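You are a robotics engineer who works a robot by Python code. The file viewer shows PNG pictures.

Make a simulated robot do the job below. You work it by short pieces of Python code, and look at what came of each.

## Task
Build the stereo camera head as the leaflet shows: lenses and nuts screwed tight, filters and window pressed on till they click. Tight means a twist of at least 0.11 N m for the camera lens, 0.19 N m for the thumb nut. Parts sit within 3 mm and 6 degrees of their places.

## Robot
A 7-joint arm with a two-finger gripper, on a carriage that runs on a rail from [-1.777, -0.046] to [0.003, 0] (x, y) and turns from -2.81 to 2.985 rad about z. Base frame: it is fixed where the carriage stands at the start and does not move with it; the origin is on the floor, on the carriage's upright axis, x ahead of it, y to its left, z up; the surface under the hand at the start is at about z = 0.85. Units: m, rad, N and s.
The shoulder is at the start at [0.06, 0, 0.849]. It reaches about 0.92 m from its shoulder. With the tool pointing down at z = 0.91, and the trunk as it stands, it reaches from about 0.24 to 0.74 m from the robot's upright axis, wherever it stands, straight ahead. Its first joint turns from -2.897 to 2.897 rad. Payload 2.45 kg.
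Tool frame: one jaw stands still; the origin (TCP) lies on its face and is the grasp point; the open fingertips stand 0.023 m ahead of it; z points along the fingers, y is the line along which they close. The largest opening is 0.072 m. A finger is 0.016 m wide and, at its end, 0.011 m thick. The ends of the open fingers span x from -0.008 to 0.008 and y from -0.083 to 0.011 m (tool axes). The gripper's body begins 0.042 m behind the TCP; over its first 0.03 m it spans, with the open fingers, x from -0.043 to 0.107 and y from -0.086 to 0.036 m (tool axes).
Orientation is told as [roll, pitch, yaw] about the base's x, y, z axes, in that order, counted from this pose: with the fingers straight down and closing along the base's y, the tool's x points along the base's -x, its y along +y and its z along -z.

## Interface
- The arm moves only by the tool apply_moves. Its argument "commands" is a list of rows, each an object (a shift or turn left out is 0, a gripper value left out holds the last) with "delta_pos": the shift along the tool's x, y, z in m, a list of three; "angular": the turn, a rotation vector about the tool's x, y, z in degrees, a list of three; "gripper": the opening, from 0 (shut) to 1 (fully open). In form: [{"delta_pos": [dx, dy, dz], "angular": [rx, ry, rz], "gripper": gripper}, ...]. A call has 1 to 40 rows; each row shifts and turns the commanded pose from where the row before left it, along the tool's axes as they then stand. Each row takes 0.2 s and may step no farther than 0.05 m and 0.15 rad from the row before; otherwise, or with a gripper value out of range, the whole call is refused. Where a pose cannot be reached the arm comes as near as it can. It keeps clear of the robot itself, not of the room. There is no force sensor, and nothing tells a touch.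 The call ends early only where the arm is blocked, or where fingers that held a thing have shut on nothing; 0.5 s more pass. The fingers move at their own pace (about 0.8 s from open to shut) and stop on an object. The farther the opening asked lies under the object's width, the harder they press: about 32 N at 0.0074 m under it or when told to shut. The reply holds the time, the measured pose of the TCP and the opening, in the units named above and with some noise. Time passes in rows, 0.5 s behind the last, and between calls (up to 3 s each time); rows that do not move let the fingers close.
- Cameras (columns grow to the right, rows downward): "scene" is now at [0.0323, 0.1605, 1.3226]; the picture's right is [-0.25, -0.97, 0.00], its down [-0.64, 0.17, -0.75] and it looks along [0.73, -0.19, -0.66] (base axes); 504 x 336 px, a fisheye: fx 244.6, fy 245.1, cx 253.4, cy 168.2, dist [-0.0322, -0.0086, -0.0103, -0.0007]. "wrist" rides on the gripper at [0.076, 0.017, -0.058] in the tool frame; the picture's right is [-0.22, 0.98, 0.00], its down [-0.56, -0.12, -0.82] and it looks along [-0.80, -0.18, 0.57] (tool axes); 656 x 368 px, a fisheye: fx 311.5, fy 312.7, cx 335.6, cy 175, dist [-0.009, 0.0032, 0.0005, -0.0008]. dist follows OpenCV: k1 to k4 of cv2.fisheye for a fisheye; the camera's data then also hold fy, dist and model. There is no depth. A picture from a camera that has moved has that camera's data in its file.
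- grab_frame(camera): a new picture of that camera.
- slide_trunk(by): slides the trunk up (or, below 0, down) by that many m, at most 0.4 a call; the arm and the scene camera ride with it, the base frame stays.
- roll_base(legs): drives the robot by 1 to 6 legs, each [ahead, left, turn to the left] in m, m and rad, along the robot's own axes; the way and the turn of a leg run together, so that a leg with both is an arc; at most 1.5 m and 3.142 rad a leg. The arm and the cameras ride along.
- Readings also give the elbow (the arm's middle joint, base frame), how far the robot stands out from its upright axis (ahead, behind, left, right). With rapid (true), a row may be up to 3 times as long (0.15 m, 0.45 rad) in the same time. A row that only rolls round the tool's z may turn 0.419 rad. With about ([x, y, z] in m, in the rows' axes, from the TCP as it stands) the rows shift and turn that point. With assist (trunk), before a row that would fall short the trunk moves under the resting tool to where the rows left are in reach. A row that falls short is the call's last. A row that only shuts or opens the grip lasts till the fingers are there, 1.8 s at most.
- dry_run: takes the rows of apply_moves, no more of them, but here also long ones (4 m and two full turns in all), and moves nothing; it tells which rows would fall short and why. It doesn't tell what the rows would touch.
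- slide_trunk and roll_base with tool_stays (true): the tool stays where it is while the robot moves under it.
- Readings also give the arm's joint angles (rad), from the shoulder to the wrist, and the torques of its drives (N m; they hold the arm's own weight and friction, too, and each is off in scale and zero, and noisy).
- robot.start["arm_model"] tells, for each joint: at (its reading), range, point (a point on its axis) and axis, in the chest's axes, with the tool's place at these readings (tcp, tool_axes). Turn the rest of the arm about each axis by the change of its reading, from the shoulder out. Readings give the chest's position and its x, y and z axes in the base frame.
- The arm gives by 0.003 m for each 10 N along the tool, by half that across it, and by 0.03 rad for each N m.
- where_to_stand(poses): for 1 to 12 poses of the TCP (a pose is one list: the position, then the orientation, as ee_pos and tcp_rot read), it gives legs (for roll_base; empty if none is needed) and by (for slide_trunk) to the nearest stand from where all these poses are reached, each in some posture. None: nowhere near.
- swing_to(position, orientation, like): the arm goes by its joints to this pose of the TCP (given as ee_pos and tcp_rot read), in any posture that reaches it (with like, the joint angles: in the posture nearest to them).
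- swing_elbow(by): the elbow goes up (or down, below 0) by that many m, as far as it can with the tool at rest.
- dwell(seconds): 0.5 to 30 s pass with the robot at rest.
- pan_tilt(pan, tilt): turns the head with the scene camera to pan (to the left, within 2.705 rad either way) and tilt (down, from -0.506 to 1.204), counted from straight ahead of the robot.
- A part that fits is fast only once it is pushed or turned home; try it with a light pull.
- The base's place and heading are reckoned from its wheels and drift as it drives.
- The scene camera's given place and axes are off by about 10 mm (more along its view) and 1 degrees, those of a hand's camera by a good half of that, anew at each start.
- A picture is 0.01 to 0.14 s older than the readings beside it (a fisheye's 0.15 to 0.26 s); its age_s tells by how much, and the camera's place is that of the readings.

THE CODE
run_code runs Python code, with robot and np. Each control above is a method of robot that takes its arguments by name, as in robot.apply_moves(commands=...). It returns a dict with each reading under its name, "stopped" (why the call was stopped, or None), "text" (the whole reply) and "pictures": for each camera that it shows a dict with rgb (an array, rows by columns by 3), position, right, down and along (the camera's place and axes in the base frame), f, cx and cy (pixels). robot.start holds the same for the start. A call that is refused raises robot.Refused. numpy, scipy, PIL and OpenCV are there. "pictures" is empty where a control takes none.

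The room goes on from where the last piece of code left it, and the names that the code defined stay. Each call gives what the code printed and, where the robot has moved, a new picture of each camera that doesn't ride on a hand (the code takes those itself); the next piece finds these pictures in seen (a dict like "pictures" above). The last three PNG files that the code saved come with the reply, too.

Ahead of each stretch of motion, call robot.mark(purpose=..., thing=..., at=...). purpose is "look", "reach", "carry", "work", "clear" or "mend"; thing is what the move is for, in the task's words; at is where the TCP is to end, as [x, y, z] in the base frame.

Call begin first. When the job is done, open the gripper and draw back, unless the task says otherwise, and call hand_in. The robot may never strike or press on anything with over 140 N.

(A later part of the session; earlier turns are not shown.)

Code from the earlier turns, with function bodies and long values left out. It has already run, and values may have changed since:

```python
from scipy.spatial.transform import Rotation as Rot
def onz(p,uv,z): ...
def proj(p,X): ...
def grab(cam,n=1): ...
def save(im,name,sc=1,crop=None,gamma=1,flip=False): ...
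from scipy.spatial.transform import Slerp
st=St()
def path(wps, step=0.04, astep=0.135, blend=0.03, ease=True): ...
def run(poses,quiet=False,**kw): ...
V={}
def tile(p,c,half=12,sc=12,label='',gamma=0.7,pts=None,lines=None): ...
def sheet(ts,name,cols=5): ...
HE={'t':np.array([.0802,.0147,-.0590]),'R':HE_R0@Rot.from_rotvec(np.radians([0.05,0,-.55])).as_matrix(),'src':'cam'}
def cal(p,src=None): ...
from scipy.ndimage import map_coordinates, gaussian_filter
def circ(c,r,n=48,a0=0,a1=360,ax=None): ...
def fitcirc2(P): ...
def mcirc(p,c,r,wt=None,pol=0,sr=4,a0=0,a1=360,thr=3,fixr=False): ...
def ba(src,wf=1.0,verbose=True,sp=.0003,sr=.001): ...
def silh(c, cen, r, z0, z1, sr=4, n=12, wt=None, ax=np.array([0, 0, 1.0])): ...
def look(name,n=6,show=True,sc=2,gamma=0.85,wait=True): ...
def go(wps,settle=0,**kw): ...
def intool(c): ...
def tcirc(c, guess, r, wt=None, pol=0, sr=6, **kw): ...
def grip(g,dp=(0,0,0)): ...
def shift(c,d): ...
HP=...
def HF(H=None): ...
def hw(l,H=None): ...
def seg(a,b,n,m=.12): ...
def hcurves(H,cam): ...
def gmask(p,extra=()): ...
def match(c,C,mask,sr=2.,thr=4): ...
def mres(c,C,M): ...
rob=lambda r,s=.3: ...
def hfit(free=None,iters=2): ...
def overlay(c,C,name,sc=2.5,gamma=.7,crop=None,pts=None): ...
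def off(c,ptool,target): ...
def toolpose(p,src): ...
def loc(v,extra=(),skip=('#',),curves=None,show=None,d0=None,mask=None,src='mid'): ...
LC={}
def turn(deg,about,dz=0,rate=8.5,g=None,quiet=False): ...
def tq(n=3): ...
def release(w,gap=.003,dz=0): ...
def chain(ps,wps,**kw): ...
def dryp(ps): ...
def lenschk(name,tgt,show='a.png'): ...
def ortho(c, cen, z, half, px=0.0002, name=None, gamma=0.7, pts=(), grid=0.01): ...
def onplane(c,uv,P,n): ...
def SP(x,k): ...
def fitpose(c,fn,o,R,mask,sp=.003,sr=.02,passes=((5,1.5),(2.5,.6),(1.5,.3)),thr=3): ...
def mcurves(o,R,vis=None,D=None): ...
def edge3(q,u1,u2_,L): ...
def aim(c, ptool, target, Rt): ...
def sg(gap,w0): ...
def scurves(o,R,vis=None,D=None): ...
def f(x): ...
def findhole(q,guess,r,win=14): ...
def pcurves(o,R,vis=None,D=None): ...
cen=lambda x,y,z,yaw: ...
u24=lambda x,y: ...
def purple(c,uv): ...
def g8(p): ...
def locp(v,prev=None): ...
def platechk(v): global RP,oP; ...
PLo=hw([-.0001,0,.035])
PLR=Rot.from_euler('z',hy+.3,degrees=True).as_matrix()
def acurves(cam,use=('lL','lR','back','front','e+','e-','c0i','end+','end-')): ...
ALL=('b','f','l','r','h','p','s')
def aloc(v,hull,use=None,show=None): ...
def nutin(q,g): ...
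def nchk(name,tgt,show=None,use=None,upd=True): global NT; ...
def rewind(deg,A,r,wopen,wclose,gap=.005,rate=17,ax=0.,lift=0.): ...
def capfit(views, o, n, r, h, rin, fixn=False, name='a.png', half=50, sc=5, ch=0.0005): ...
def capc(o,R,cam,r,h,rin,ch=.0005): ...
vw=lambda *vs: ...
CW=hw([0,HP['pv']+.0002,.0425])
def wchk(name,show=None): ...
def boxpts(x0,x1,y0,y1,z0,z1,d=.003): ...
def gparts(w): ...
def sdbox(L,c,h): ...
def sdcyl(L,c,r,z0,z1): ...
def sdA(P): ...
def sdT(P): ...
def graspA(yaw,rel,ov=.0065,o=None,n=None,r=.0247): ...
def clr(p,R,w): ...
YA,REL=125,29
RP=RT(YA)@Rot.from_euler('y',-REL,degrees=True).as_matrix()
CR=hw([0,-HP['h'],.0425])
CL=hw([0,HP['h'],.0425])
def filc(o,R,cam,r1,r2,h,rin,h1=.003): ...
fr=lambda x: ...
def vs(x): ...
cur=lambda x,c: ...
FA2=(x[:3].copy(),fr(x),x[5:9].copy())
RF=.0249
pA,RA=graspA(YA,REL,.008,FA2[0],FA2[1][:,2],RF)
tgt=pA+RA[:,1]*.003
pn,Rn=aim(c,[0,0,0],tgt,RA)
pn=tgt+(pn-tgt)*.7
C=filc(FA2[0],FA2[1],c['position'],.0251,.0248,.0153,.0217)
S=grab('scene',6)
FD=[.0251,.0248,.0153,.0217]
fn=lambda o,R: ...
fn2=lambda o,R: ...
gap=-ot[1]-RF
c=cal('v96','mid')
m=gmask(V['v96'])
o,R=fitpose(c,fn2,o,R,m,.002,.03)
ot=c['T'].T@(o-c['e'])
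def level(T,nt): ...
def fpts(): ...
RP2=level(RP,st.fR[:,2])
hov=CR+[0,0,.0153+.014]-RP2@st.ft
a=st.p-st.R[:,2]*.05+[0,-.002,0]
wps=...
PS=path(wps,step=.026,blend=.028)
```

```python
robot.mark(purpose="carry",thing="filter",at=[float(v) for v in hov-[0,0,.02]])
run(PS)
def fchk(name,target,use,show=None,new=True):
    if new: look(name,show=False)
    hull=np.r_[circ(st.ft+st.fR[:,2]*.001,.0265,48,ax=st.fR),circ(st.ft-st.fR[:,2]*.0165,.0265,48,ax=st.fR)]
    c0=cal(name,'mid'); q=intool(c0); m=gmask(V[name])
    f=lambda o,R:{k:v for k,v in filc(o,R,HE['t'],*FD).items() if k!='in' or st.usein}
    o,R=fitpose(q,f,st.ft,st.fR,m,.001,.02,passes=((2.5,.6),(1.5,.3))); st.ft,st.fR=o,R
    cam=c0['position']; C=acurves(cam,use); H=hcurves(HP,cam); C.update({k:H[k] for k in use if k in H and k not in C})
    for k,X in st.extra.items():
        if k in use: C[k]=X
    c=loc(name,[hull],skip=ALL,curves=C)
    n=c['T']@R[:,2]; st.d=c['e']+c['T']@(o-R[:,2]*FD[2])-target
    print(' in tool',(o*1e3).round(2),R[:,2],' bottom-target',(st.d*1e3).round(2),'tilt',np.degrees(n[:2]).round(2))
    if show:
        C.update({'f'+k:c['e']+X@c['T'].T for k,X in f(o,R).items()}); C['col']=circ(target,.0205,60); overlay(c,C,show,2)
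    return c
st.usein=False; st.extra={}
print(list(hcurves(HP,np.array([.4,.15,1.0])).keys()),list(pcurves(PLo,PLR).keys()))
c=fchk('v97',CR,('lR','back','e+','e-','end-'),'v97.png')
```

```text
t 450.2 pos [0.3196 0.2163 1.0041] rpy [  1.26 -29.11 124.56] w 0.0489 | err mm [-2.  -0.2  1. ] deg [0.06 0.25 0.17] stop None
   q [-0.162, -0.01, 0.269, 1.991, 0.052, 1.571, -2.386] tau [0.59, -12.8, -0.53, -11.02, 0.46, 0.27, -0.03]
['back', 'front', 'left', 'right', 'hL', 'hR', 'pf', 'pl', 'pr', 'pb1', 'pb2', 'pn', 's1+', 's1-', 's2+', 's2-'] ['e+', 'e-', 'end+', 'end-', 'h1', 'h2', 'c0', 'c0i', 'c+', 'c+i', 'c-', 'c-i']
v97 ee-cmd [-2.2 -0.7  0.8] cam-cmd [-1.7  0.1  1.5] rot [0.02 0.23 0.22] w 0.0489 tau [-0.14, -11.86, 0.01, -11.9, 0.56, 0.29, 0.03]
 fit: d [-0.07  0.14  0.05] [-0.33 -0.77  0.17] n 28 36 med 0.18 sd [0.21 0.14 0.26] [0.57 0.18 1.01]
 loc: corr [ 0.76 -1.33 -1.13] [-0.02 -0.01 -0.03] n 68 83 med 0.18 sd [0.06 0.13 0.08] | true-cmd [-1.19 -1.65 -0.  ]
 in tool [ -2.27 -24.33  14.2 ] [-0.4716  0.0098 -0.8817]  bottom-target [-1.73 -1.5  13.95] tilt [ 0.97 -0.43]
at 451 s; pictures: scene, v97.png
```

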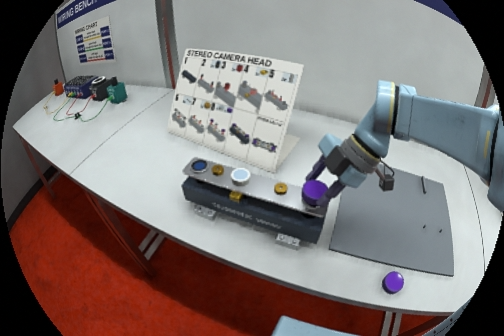

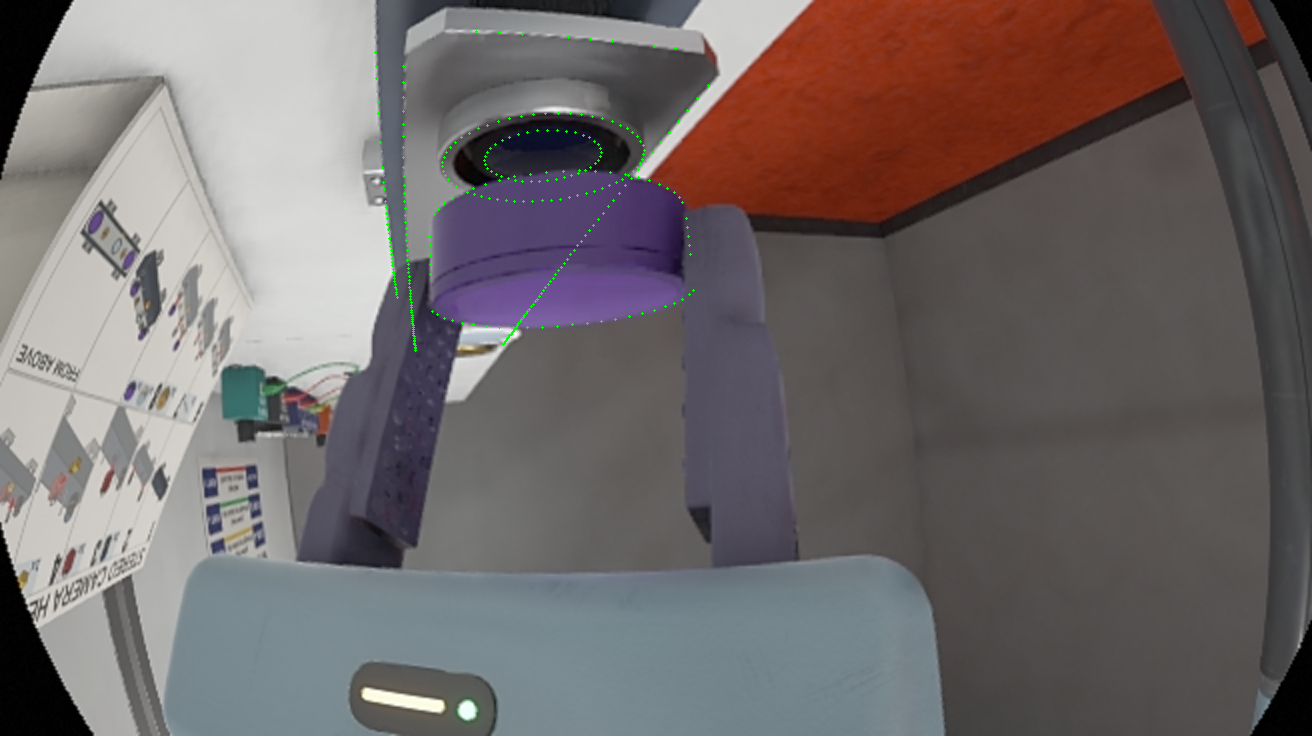

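```python
P_=pcurves(PLo,PLR)
for k in('c+','c-','c+i','c-i','c0','c0i'): print(k,P_[k].mean(0),np.linalg.norm(P_[k]-P_[k].mean(0),axis=1).mean())
print(CR,CL,CW)
C={'a':circ(CR,.0205,60),'b':circ(CR,.0175,60),'c':circ(CR-[0,0,.0075],.0205,60),'l':circ(hw([0,-HP['h'],.0412]),.0119,40)}
C.update({k:P_[k] for k in('e+','e-','end-')})
C.update({'f'+k:c['e']+X@c['T'].T for k,X in filc(st.ft,st.fR,HE['t'],*FD).items()})
overlay(c,C,'a.png',7,crop=(180,0,380,175))
```

```text
c+ [0.33   0.488  0.9621] 0.02050000000000001
c- [0.337  0.2377 0.9621] 0.020500000000000008
c+i [0.33   0.488  0.9621] 0.017899999999999996
c-i [0.337  0.2377 0.9621] 0.017899999999999996
c0 [0.3328 0.3879 0.9621] 0.014700000000000001
c0i [0.3328 0.3879 0.9621] 0.011800000000000001
[0.3364 0.2376 0.9621] [0.3308 0.488  0.9621] [0.333  0.3881 0.9621]
at 451 s; pictures: a.png
```

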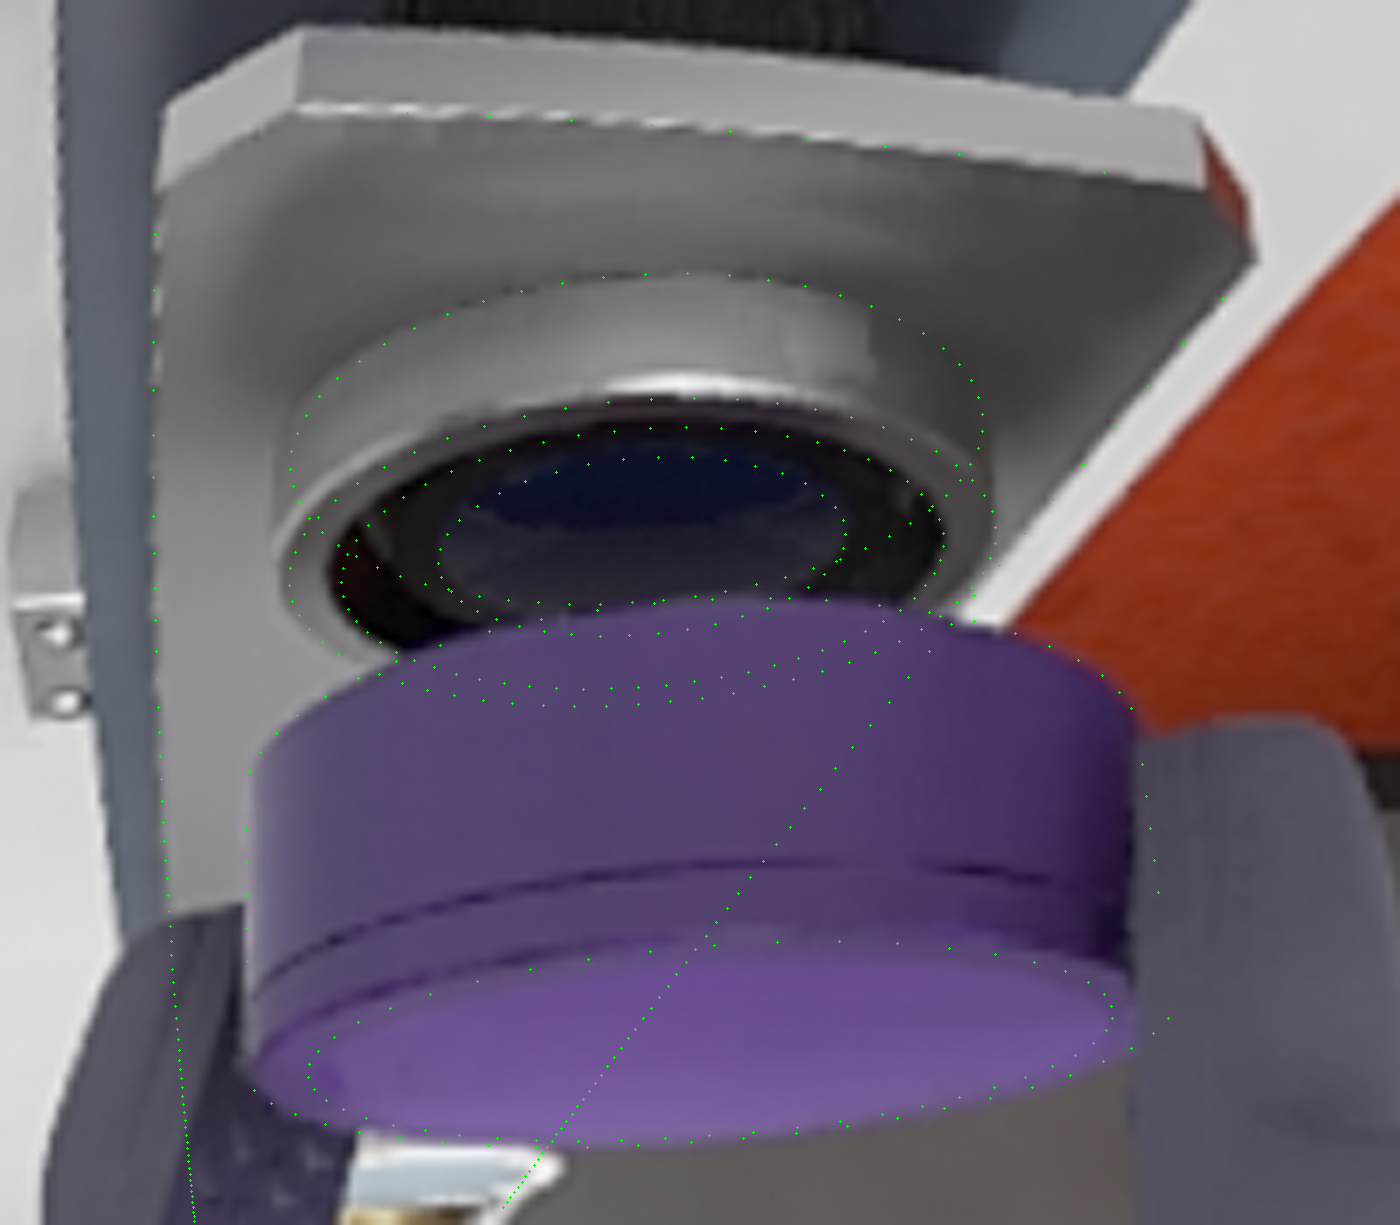

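```python
CR=P_['c-'].mean(0); CL=P_['c+'].mean(0)
UA=('c-i','back','front','e+','e-','end-')
c=fchk('v97',CR,UA,None,new=False)
S2=grab('scene',10)
cc,rr,E,e=mcirc(S,CR+[0,0,0],.0179,(1,1,1),1,4); print('collar hole in scene',(cc-CR)*1e3,rr,e)
cc,rr,E,e=mcirc(S,cc,.0179,(1,1,1),1,2); print('collar hole in scene',(cc-CR)*1e3,rr,e); dS=cc-CR
top=c['e']+c['T']@st.ft
Cf=filc(top+dS,np.eye(3),S2['position'],*FD)
sheet([tile(S,proj(S,cc)[0],22,14,pts=proj(S,circ(cc,rr))),tile(S2,proj(S,cc)[0],22,14,pts=proj(S2,np.concatenate(list(Cf.values())))[::2])],'a.png',2)
mS=np.zeros((368,656),np.uint8); u=proj(S2,top+dS)[0]; mS[:int(u[1])+2,int(u[0])+4:]=1; mS[int(u[1]):,int(u[0])+3:]=1
o_,R_=fitpose(S2,lambda o,R:{k:v for k,v in filc(o,R,S2['position'],*FD).items() if k!='in'},top+dS,np.eye(3),mS,np.array([.003,.003,1e-5]),1e-4,passes=((1.5,.6),(1.,.3)))
```

```text
fit: d [-0.13 -0.08  0.17] [-0.03 -0.1   0.01] n 28 37 med 0.17 sd [0.2  0.14 0.25] [0.57 0.17 1.02]
 loc: corr [ 0.74 -1.28 -1.04] [ 0.01 -0.03 -0.02] n 68 91 med 0.25 sd [0.06 0.13 0.08] | true-cmd [-1.22 -1.6   0.08]
 in tool [ -2.4  -24.41  14.37] [-0.47    0.0093 -0.8826]  bottom-target [-2.38 -1.23 13.95] tilt [ 1.03 -0.51]
collar hole in scene [1.2621 3.0179 0.    ] 0.018609830019087822 0.46450853064664704
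collar hole in scene [4.5678 2.1908 0.    ] 0.021785809179632038 0.38363388722091607
 fit: d [0.96 0.29 0.  ] [-0. -0. -0.] n 12 23 med 0.32 sd [0.43 0.26 0.01] [0.01 0.01 0.01]
at 451 s; pictures: a.png
```

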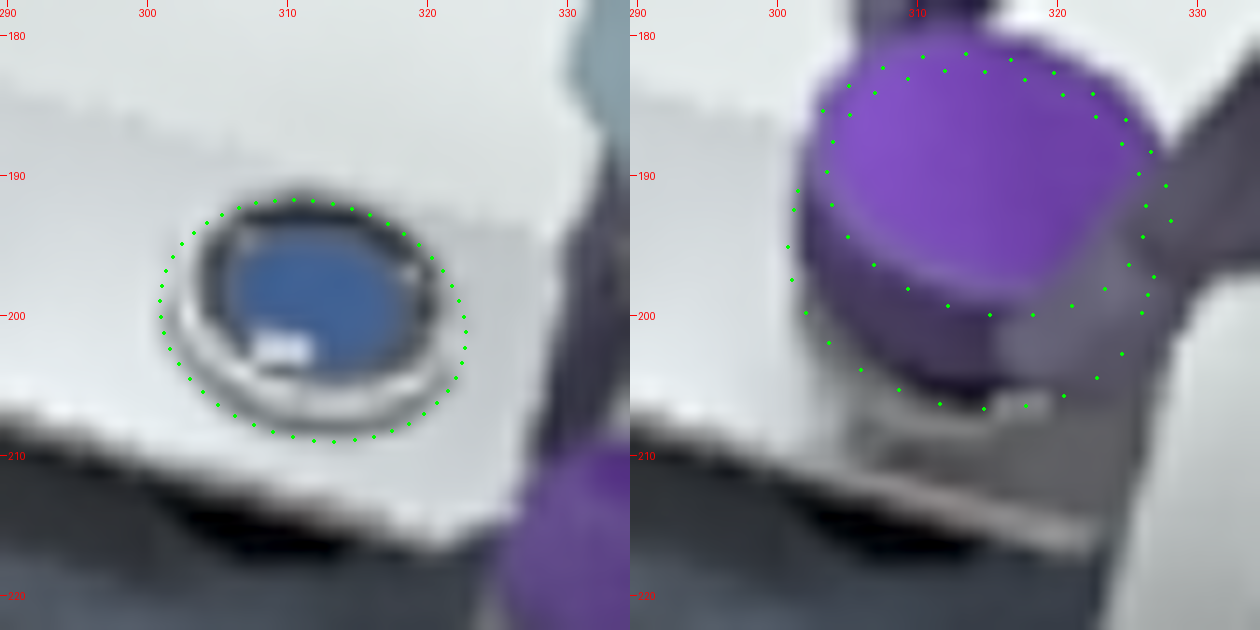

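```python
g=onz(S,np.array([[311.9,198.0]]),CR[2])[0]
mS0=np.zeros((368,656),np.uint8)
o_,_=fitpose(S,lambda o,R:{'i':circ(o,.0179,48)},g,np.eye(3),mS0,np.array([.003,.003,1e-5]),1e-4,passes=((.7,.4),(.5,.3))); dS=o_-CR; print(dS*1e3)
o2,_=fitpose(S2,lambda o,R:{k:v for k,v in filc(o,R,S2['position'],*FD).items() if k!='in'},top+dS,np.eye(3),mS,np.array([.003,.003,1e-5]),1e-4,passes=((1.,.5),(.7,.3)))
Cf=filc(o2,np.eye(3),S2['position'],*FD)
sheet([tile(S,proj(S,o_)[0],22,14,pts=proj(S,circ(o_,.0179))),tile(S2,proj(S,o_)[0],22,14,pts=proj(S2,np.concatenate(list(Cf.values())))[::2])],'a.png',2)
```

```text
Traceback (most recent call last):
  File "code136", line 4, in <module>
    o_,_=fitpose(S,lambda o,R:{'i':circ(o,.0179,48)},g,np.eye(3),mS0,np.array([.003,.003,1e-5]),1e-4,passes=((.7,.4),(.5,.3))); dS=o_-CR; print(dS*1e3)
         ~~~~~~~^^^^^^^^^^^^^^^^^^^^^^^^^^^^^^^^^^^^^^^^^^^^^^^^^^^^^^^^^^^^^^^^^^^^^^^^^^^^^^^^^^^^^^^^^^^^^^^^^^^^^^^^^^^^^^
  File "code51", line 13, in fitpose
    M=match(c,mk(x),mask,r_,thr); s=least_squares(lambda x:np.r_[rob(mres(c,mk(x),M),sc),x[:3]/sp,x[3:]/sr],x,x_scale=1e-3); x=s.x
                                    ~~~~~~~~~~~~~^^^^^^^^^^^^^^^^^^^^^^^^^^^^^^^^^^^^^^^^^^^^^^^^^^^^^^^^^^^^^^^^^^^^^^^^^^
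  File "code51", line 13, in <lambda>
    M=match(c,mk(x),mask,r_,thr); s=least_squares(lambda x:np.r_[rob(mres(c,mk(x),M),sc),x[:3]/sp,x[3:]/sr],x,x_scale=1e-3); x=s.x
                                                                     ~~~~^^^^^^^^^^^
  File "code26", line 44, in mres
    X=np.concatenate([C[k][m[0]] for k,m in M.items()]); E=np.concatenate([m[1] for m in M.values()]); n=np.concatenate([m[2] for m in M.values()])
ValueError: need at least one array to concatenate
at 451 s; pictures: none, as the robot has not moved
```

```python
print(g,proj(S,g) if np.ndim(g) else None)
g=np.atleast_2d(onz(S,np.array([[311.9,198.0],[311.9,198.0]]),CR[2]))[0]; print(g)
o_,_=fitpose(S,lambda o,R:{'i':circ(o,.0179,48)},g,np.eye(3),mS0,np.array([.003,.003,1e-5]),1e-4,passes=((1.,.4),(.75,.3))); dS=o_-CR; print(dS*1e3)
o2,_=fitpose(S2,lambda o,R:{k:v for k,v in filc(o,R,S2['position'],*FD).items() if k!='in'},top+dS,np.eye(3),mS,np.array([.003,.003,1e-5]),1e-4,passes=((1.,.5),(.75,.3)))
Cf=filc(o2,np.eye(3),S2['position'],*FD)
sheet([tile(S,proj(S,o_)[0],22,14,pts=proj(S,circ(o_,.0179))),tile(S2,proj(S,o_)[0],22,14,pts=proj(S2,np.concatenate(list(Cf.values())))[::2])],'a.png',2)
```

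```text
0.3469471736865582 None
[0.3469 0.2414 0.9621]
 fit: d [-0.07 -0.89 -0.  ] [0. 0. 0.] n 42 46 med 0.13 sd [0.19 0.16 0.01] [0.01 0.01 0.01]
[ 9.8762  2.8512 -0.    ]
 fit: d [-0.36  0.72  0.  ] [-0. -0. -0.] n 21 27 med 0.14 sd [0.28 0.19 0.01] [0.01 0.01 0.01]
at 451 s; pictures: a.png
```

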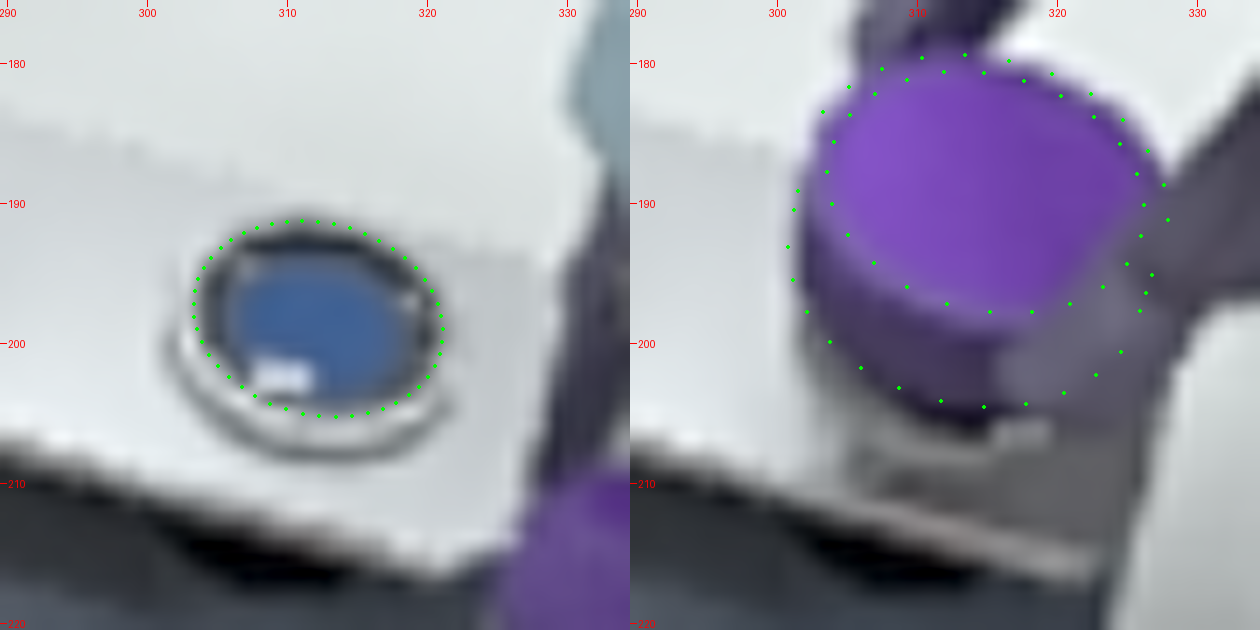

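```python
def fmove(c,dz,k=.8,kt=.7,bias=(0,0),step=.01):
    n=c['T']@st.fR[:,2]; dR=Rot.from_rotvec(np.cross(n,[0,0,1.])*kt).as_matrix(); b=st.ft-st.fR[:,2]*FD[2]
    Rn=dR@st.R; d=np.r_[-(st.d[:2]+np.array(bias))*k,dz]
    go([(st.p+st.R@b+d-Rn@b,Rn,None)],step=step,ease=False)
fmove(c,-.0115,bias=(0,.0002),step=.006)
c=fchk('v98',CR,UA,'v98.png')
```

```text
t 451.5 pos [0.3219 0.2162 0.991 ] rpy [  0.92 -28.48 124.68] w 0.0489 | err mm [-1.2 -1.3 -0.6] deg [0.07 0.37 0.12] stop None
   q [-0.166, 0.0, 0.271, 2.016, 0.068, 1.517, -2.375] tau [0.07, -12.93, 0.1, -11.41, 0.6, 0.17, 0.03]
v98 ee-cmd [-1.2 -1.4 -0.5] cam-cmd [-0.4 -0.1  0.9] rot [0.1  0.31 0.16] w 0.0489 tau [-0.19, -13.24, -0.1, -11.91, 0.57, 0.26, 0.04]
 fit: d [-0.56 -0.18  1.21] [ 0.85 -1.33 -0.47] n 24 38 med 0.23 sd [0.2  0.17 0.25] [0.56 0.18 1.02]
 loc: corr [ 0.56 -0.77 -0.56] [ 0.08 -0.01  0.07] n 56 73 med 0.18 sd [0.07 0.13 0.07] | true-cmd [-0.28 -1.55 -0.34]
 in tool [ -2.96 -24.6   15.59] [-0.4493  0.0261 -0.893 ]  bottom-target [-0.07  1.15  1.26] tilt [ 0.39 -1.96]
at 452 s; pictures: scene, v98.png
```

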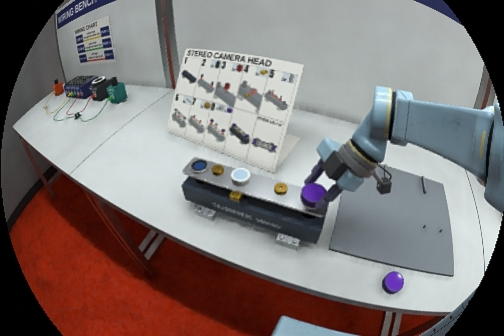

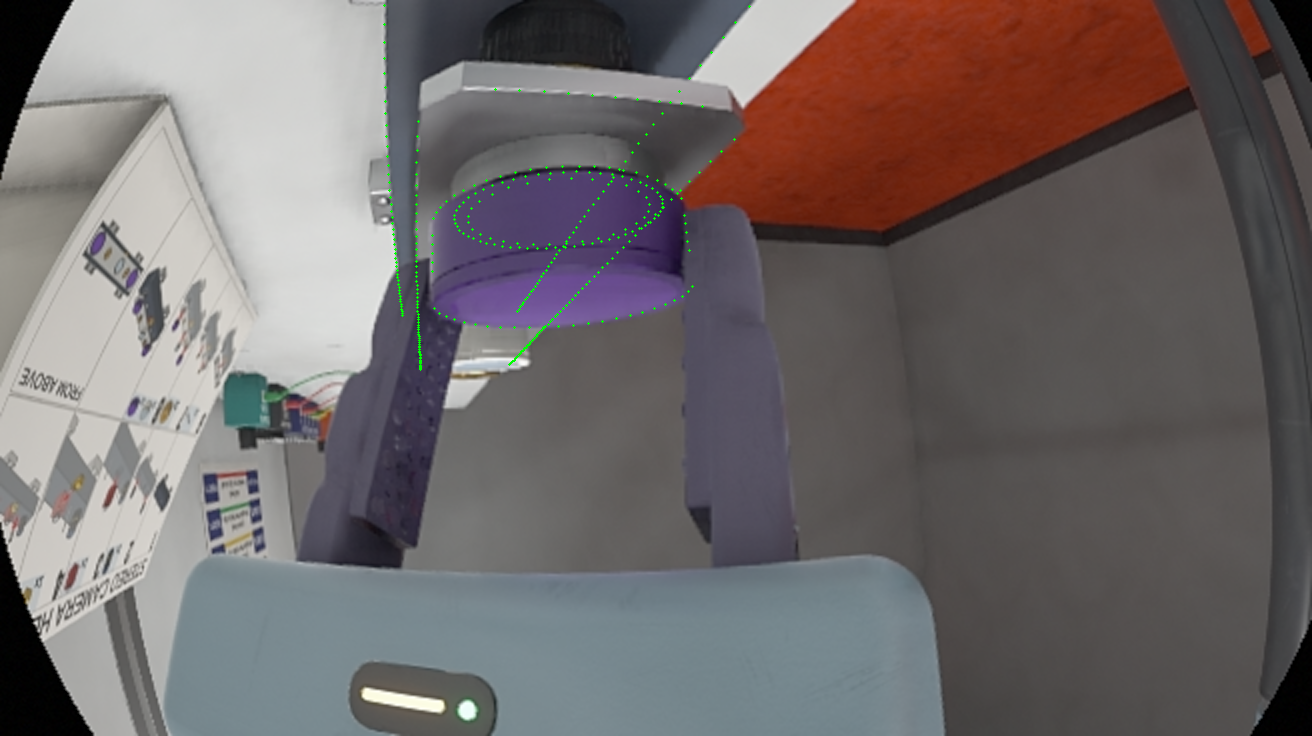

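```python
def frz(n):
    n=np.array(n)/np.linalg.norm(n); x=np.cross([0,1.,0],n); x/=np.linalg.norm(x); return np.c_[x,np.cross(n,x),n]
st.ft=np.array([-2.4,-24.41,14.37])*1e-3; st.fR=frz([-0.47,0.0093,-0.8826]); FT0=(st.ft.copy(),st.fR.copy())
def foff(c,target):
    st.d=c['e']+c['T']@(st.ft-st.fR[:,2]*FD[2])-target; print(' bottom-target',(st.d*1e3).round(2),'tilt',np.degrees((c['T']@st.fR[:,2])[:2]).round(2))
foff(c,CR)
def schk(c):
    S2=grab('scene',10); top=c['e']+c['T']@st.ft
    mS=np.zeros((368,656),np.uint8); u=proj(S2,top+dS)[0]; mS[int(u[1])-3:,int(u[0])+3:]=1
    o2,_=fitpose(S2,lambda o,R:{k:v for k,v in filc(o,R,S2['position'],*FD).items() if k not in('in','bot')},top+dS,np.eye(3),mS,np.array([.003,.003,1e-5]),1e-4,passes=((1.,.5),(.75,.3)))
    return tile(S2,u,22,14,pts=proj(S2,np.concatenate(list(filc(o2,np.eye(3),S2['position'],*FD).values())))[::2])
t=schk(c)
q=intool(c); pts=proj(q,np.concatenate(list(filc(st.ft,st.fR,HE['t'],*FD).values())))[::2]
sheet([tile(V['v98'],[280,115],78,4,pts=pts).resize((630,630)),t],'a.png',2)
```

```text
bottom-target [ 0.4  -0.27  2.06] tilt [ 0.41 -0.31]
 fit: d [0.6  0.28 0.  ] [ 0. -0.  0.] n 17 23 med 0.1 sd [0.28 0.24 0.01] [0.01 0.01 0.01]
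at 452 s; pictures: a.png
```

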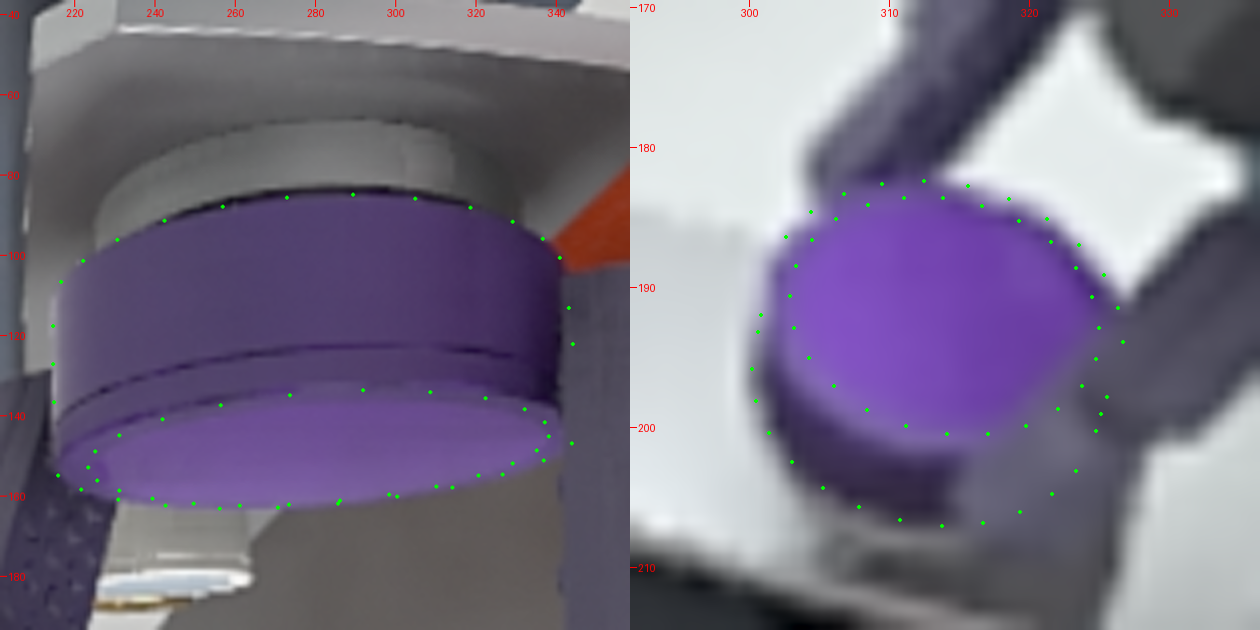

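```python
def fchk2(name,target,use,show=None,new=True):
    sv=(st.ft.copy(),st.fR.copy()); c=fchk(name,target,use,show,new); st.ftn=(st.ft,st.fR); st.ft,st.fR=sv; foff(c,target); return c
robot.mark(purpose="work",thing="filter",at=[float(v) for v in c['e']-[0,0,.0085]])
go([(st.p+[-.0005,.0001,-.0062],None,None)],step=.0035,ease=False)
UB=('back','front','e+','e-','end-')
c=fchk2('v99',CR,UB,'v99.png')
```

```text
t 452.7 pos [0.3248 0.2163 0.9856] rpy [  0.92 -28.48 124.68] w 0.0489 | err mm [ 2.2 -1.3  0.2] deg [0.07 0.37 0.12] stop None
   q [-0.168, 0.005, 0.272, 2.032, 0.079, 1.492, -2.375] tau [-0.3, -12.81, -0.02, -11.67, 0.56, 0.25, 0.07]
v99 ee-cmd [ 2.3 -1.4  0.3] cam-cmd [0.1 0.9 0.7] rot [0.13 0.32 0.17] w 0.0489 tau [-0.25, -12.69, -0.06, -12.02, 0.47, 0.28, 0.02]
 fit: d [ 0.72  0.36 -0.98] [-0.08  0.78  0.05] n 25 34 med 0.14 sd [0.18 0.13 0.22] [0.57 0.16 1.01]
 loc: corr [-0.98 -1.58 -1.23] [0.06 0.01 0.05] n 53 76 med 0.25 sd [0.06 0.15 0.07] | true-cmd [ 0.18 -1.85 -0.71]
 in tool [ -1.68 -24.05  13.39] [-0.4819  0.0076 -0.8762]  bottom-target [ 0.8  -1.76 -4.  ] tilt [0.06 0.37]
 bottom-target [ 0.36 -0.48 -4.51] tilt [ 0.43 -0.32]
at 453 s; pictures: scene, v99.png
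```

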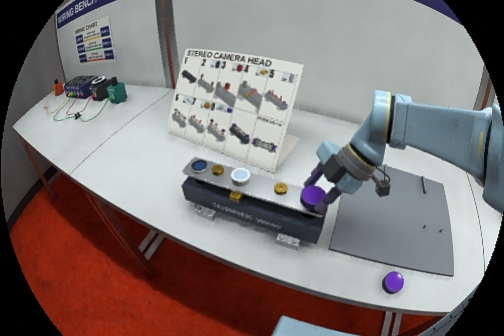

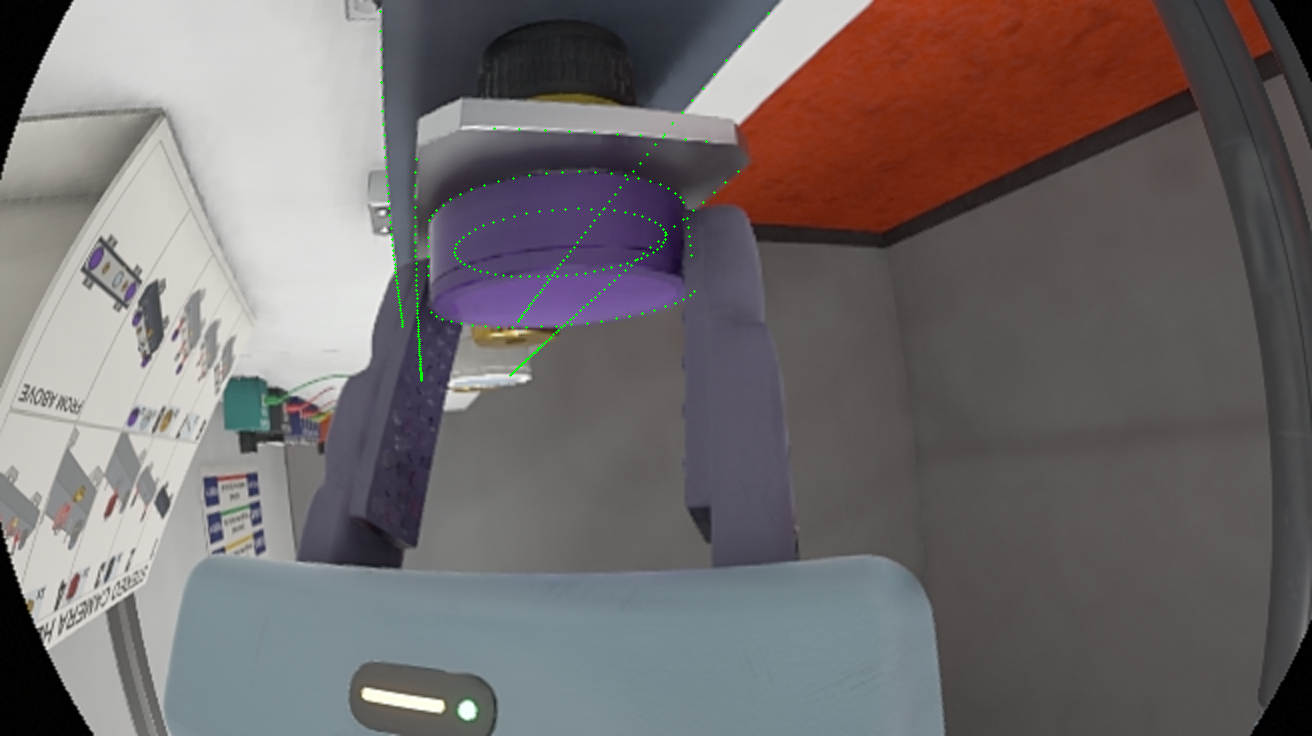

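```python
z=st.R[:,2]; Cm=.15e-3*(np.eye(3)+np.outer(z,z)); st.p0=st.p+[0,0,-.0019]; d=Cm@np.array([0,0,-26.]); print(d*1e3)
go([(st.p0+d,None,None)],step=.003,ease=False)
c=fchk2('v100',CR,UB,'v100.png')
```

```text
[-0.9551  1.3142 -6.9285]
t 454.1 pos [0.3229 0.2165 0.983 ] rpy [  0.06 -28.53 125.08] w 0.0489 | err mm [ 1.2 -2.4  6.4] deg [ 0.55 -0.22  0.11] stop None
   q [-0.166, 0.003, 0.271, 2.042, 0.096, 1.468, -2.379] tau [-1.17, -4.43, 0.84, -6.17, -0.64, -0.74, 0.17]
v100 ee-cmd [ 1.2 -2.4  6.4] cam-cmd [ 0.6 -1.7  6.8] rot [ 0.58 -0.24  0.13] w 0.0489 tau [-0.6, -5.16, 0.91, -6.02, -0.57, -0.59, 0.15]
 fit: d [ 0.81  0.56 -1.18] [-0.18  0.62  0.1 ] n 29 36 med 0.16 sd [0.2  0.16 0.24] [0.57 0.16 1.01]
 loc: corr [-0.37 -1.02 -1.06] [ 0.03 -0.   -0.01] n 56 71 med 0.2 sd [0.06 0.17 0.07] | true-cmd [ 0.56 -3.08  5.57]
 in tool [ -1.59 -23.85  13.19] [-0.4796  0.0057 -0.8775]  bottom-target [ 0.41 -1.74 -6.1 ] tilt [-0.32 -0.12]
 bottom-target [ 0.08 -0.21 -6.75] tilt [-0.13 -0.74]
at 455 s; pictures: scene, v100.png
```

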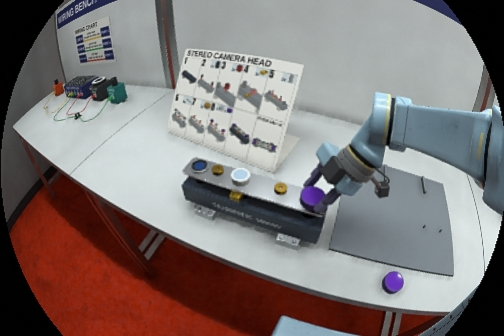

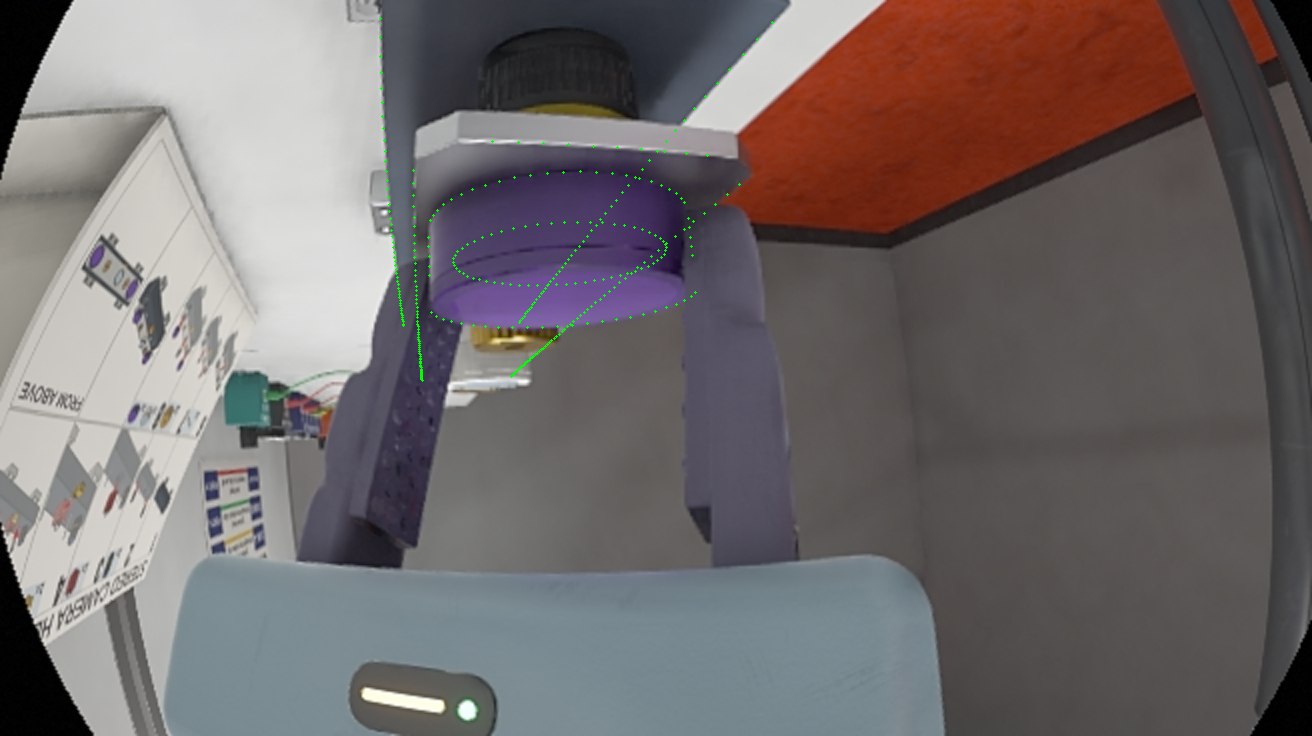

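```python
st.p0=st.p0+[-.0002,.0002,-.0003]
go([(st.p0+Cm@np.array([0,0,8.]),None,None)],step=.005,ease=False)
c=fchk2('v101',CR,UB,None)
```

```text
t 455.4 pos [0.323  0.2153 0.9863] rpy [  0.74 -28.25 124.79] w 0.0489 | err mm [ 0.3 -2.1  1. ] deg [-0.03  0.11  0.15] stop None
   q [-0.168, 0.002, 0.271, 2.03, 0.077, 1.492, -2.372] tau [0.07, -11.63, -0.36, -11.85, 0.32, 0.26, 0.02]
v101 ee-cmd [ 0.5 -2.1  0.9] cam-cmd [-1.6 -0.9  0.4] rot [-0.06  0.14  0.2 ] w 0.0489 tau [0.31, -12.37, -0.4, -11.21, 0.32, 0.13, 0.09]
 fit: d [ 0.87  0.58 -1.09] [-0.07  0.12  0.04] n 22 32 med 0.21 sd [0.19 0.14 0.24] [0.57 0.18 1.02]
 loc: corr [ 0.44 -0.44 -0.61] [ 0.08 -0.03  0.04] n 51 76 med 0.21 sd [0.06 0.15 0.07] | true-cmd [-0.1  -1.95  0.05]
 in tool [ -1.53 -23.83  13.28] [-0.4718  0.0079 -0.8817]  bottom-target [ 0.53 -2.27 -3.28] tilt [ 0.21 -0.01]
 bottom-target [ 0.26 -0.85 -3.83] tilt [ 0.21 -0.15]
at 456 s; pictures: scene
```

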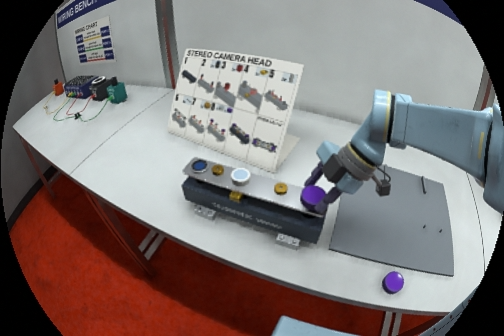

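```python
robot.mark(purpose="work",thing="filter",at=[float(v) for v in c['e']+[0,0,.009]])
go([(st.p+[-.0001,.0006,.009],None,None)],step=.005,ease=False)
c=fchk2('v102',CR,UA,'v102.png')
```

```text
t 456.5 pos [0.3225 0.2159 0.9939] rpy [  0.86 -28.19 124.73] w 0.0489 | err mm [-0.1 -2.1 -0.4] deg [-0.13  0.17  0.15] stop None
   q [-0.168, -0.005, 0.271, 2.011, 0.061, 1.522, -2.372] tau [-0.22, -11.89, -0.43, -11.67, 0.52, 0.3, 0.06]
v102 ee-cmd [-0.  -2.  -0.7] cam-cmd [ 1.2  0.1 -0. ] rot [-0.06  0.1   0.14] w 0.0489 tau [-0.45, -11.77, 0.26, -11.29, 0.56, 0.24, -0.01]
 fit: d [-0.07  0.14  0.15] [-0.35 -0.86  0.18] n 28 37 med 0.27 sd [0.21 0.17 0.26] [0.56 0.18 1.02]
 loc: corr [-0.42 -1.29 -0.32] [ 0.02 -0.01  0.01] n 53 72 med 0.23 sd [0.07 0.13 0.08] | true-cmd [ 0.14 -2.26 -0.7 ]
 in tool [ -2.47 -24.27  14.52] [-0.4567  0.0024 -0.8896]  bottom-target [ 0.03 -0.46  4.31] tilt [ 1.01 -0.56]
 bottom-target [ 0.44 -0.62  4.4 ] tilt [ 0.2  -0.09]
at 457 s; pictures: scene, v102.png
```

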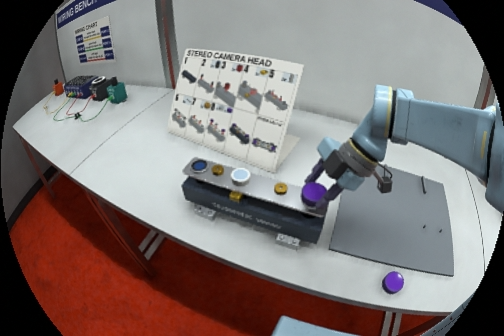

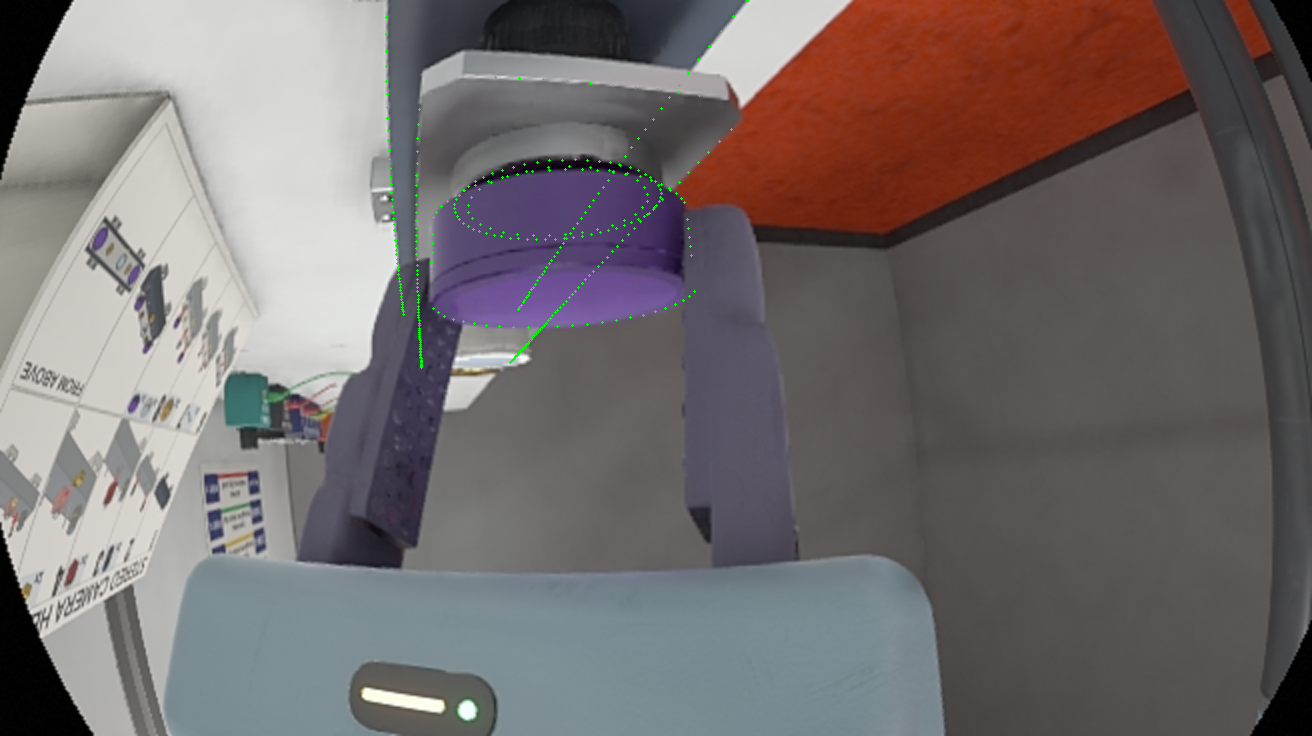

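```python
robot.mark(purpose="work",thing="filter",at=[float(v) for v in c['e']-[0,0,.0112]])
st.p0=st.p+[-.0003,.0004,-.0109]
ps=[(st.p0+[0,0,.0065],st.R,None),(st.p0+[0,0,.003],st.R,None),(st.p0,st.R,None),(st.p0+Cm@np.array([0,0,-12.]),st.R,None)]
run(ps); c=fchk2('v103',CR,UB,None)
go([(st.p0+Cm@np.array([0,0,-40.]),None,None)],step=.003,ease=False); c=fchk2('v104',CR,UB,'v104.png')
```

```text
t 458.1 pos [0.3238 0.2179 0.9847] rpy [  0.34 -28.25 124.9 ] w 0.0489 | err mm [ 1.9 -1.1  4.5] deg [ 0.17 -0.18  0.08] stop None
   q [-0.169, 0.003, 0.272, 2.039, 0.087, 1.473, -2.368] tau [-1.01, -9.01, 0.8, -8.43, 0.29, -0.12, 0.04]
v103 ee-cmd [ 1.9 -1.1  4.5] cam-cmd [-0.4 -0.7  2.7] rot [ 0.19 -0.24  0.03] w 0.0489 tau [-1.0, -8.85, 1.03, -8.52, 0.22, -0.02, 0.1]
 fit: d [ 0.6   0.25 -0.73] [-0.14  0.1   0.08] n 28 33 med 0.18 sd [0.27 0.22 0.32] [0.57 0.21 1.02]
 loc: corr [-0.43 -1.78 -0.44] [0.02 0.03 0.04] n 50 75 med 0.23 sd [0.07 0.16 0.07] | true-cmd [ 0.35 -2.68  3.15]
 in tool [ -1.8  -24.16  13.64] [-0.4716  0.0065 -0.8818]  bottom-target [ 0.36 -0.83 -5.32] tilt [-0.03 -0.16]
 bottom-target [ 0.08  0.07 -5.67] tilt [-0.1  -0.34]
t 459.6 pos [0.3213 0.217  0.9812] rpy [ -0.46 -28.25 124.9 ] w 0.0489 | err mm [ 0.4 -3.4  8.4] deg [ 0.58 -0.76 -0.3 ] stop None
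   q [-0.169, 0.0, 0.272, 2.049, 0.105, 1.45, -2.368] tau [-4.72, -0.91, 3.81, -3.44, -0.1, -0.48, 0.13]
v104 ee-cmd [ 0.4 -3.3  8.3] cam-cmd [ 0.1 -2.2  9.2] rot [ 0.57 -0.72 -0.29] w 0.0489 tau [-4.28, -1.91, 3.58, -3.21, 0.0, -0.44, 0.06]
 fit: d [-0.18 -0.32 -1.01] [-0.78 -0.04  0.41] n 25 34 med 0.22 sd [0.29 0.25 0.33] [0.56 0.23 1.01]
 loc: corr [ 0.7  -1.47 -0.36] [0.03 0.02 0.01] n 46 72 med 0.26 sd [0.07 0.18 0.08] | true-cmd [ 0.96 -4.22  8.4 ]
 in tool [ -2.58 -24.73  13.36] [-0.4694 -0.0061 -0.883 ]  bottom-target [ 0.27 -0.17 -6.63] tilt [ 0.16 -0.27]
 bottom-target [ 0.03  0.04 -7.61] tilt [-0.59 -0.73]
at 460 s; pictures: scene, v104.png
```

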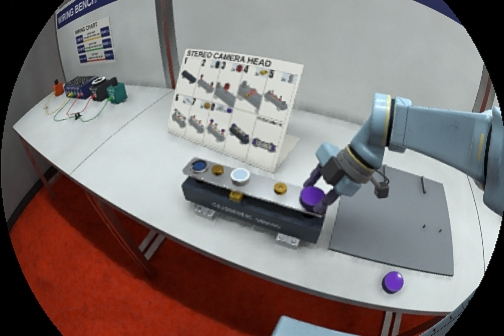

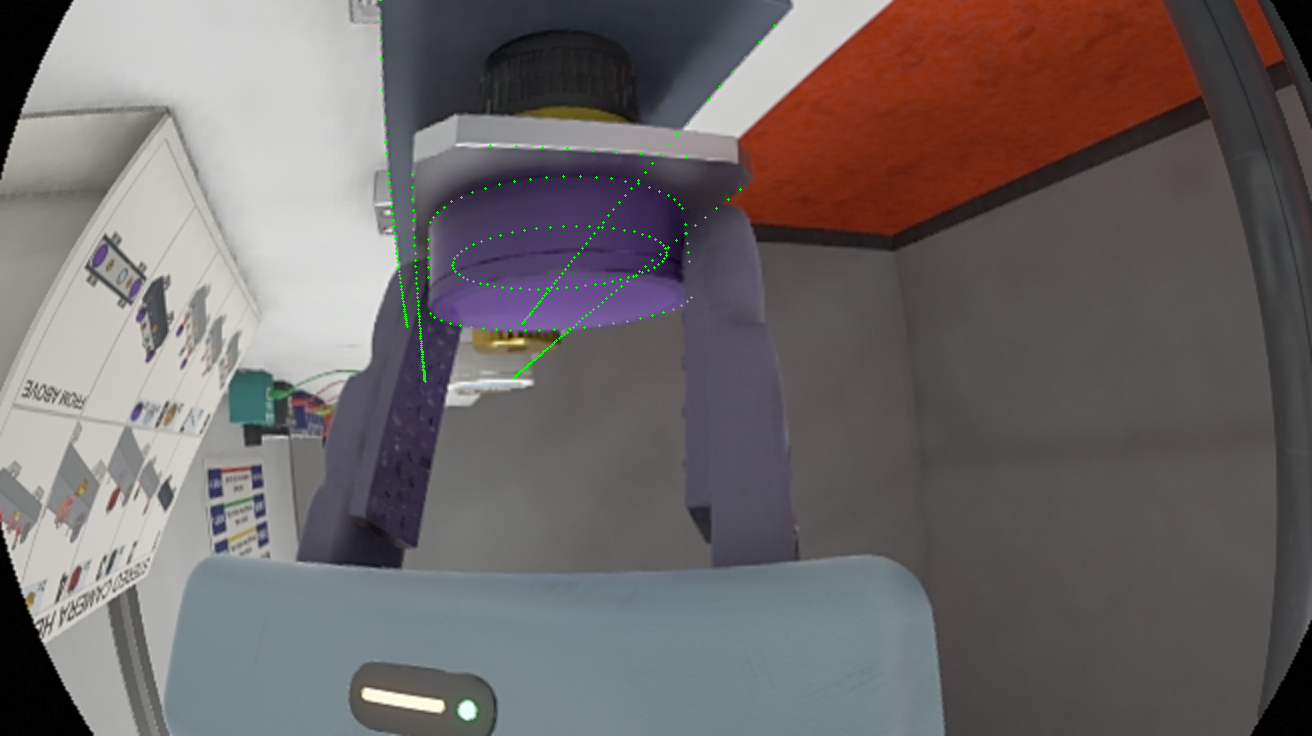

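```python
def seam(name):
    c=LC[name]; im=c['rgb'].astype(float); out=[]
    for x in range(268,305,4):
        pr=im[:,x-1:x+2].mean((1,2)); ys=np.arange(116,131,.05); v=map_coordinates(pr,[ys],order=3); out.append((x,ys[v.argmin()]))
    E=np.array(out); zs=np.arange(.955,.985,.00002); res=[]
    for u in E:
        a=np.atleast_2d(onz(c,np.array([u,u]),.955))[0]; o=c['position']; t=(zs-o[2])/(a[2]-o[2]); P=o+t[:,None]*(a-o)
        r=np.hypot(*(P[:,:2]-CR[:2]).T); i=np.where(r<.0249)[0].max(); res.append(zs[i])
    return np.median(res)
for k in('v99','v100','v101','v103','v104'): print(k,round((seam(k)-CR[2])*1e3,2))
sheet([tile(V[k],[285,110],62,4,k) for k in('v103','v100','v104')],'a.png',3)
```

```text
v99 7.78
v100 5.42
v101 8.04
v103 6.6
v104 5.33
at 460 s; pictures: a.png
```

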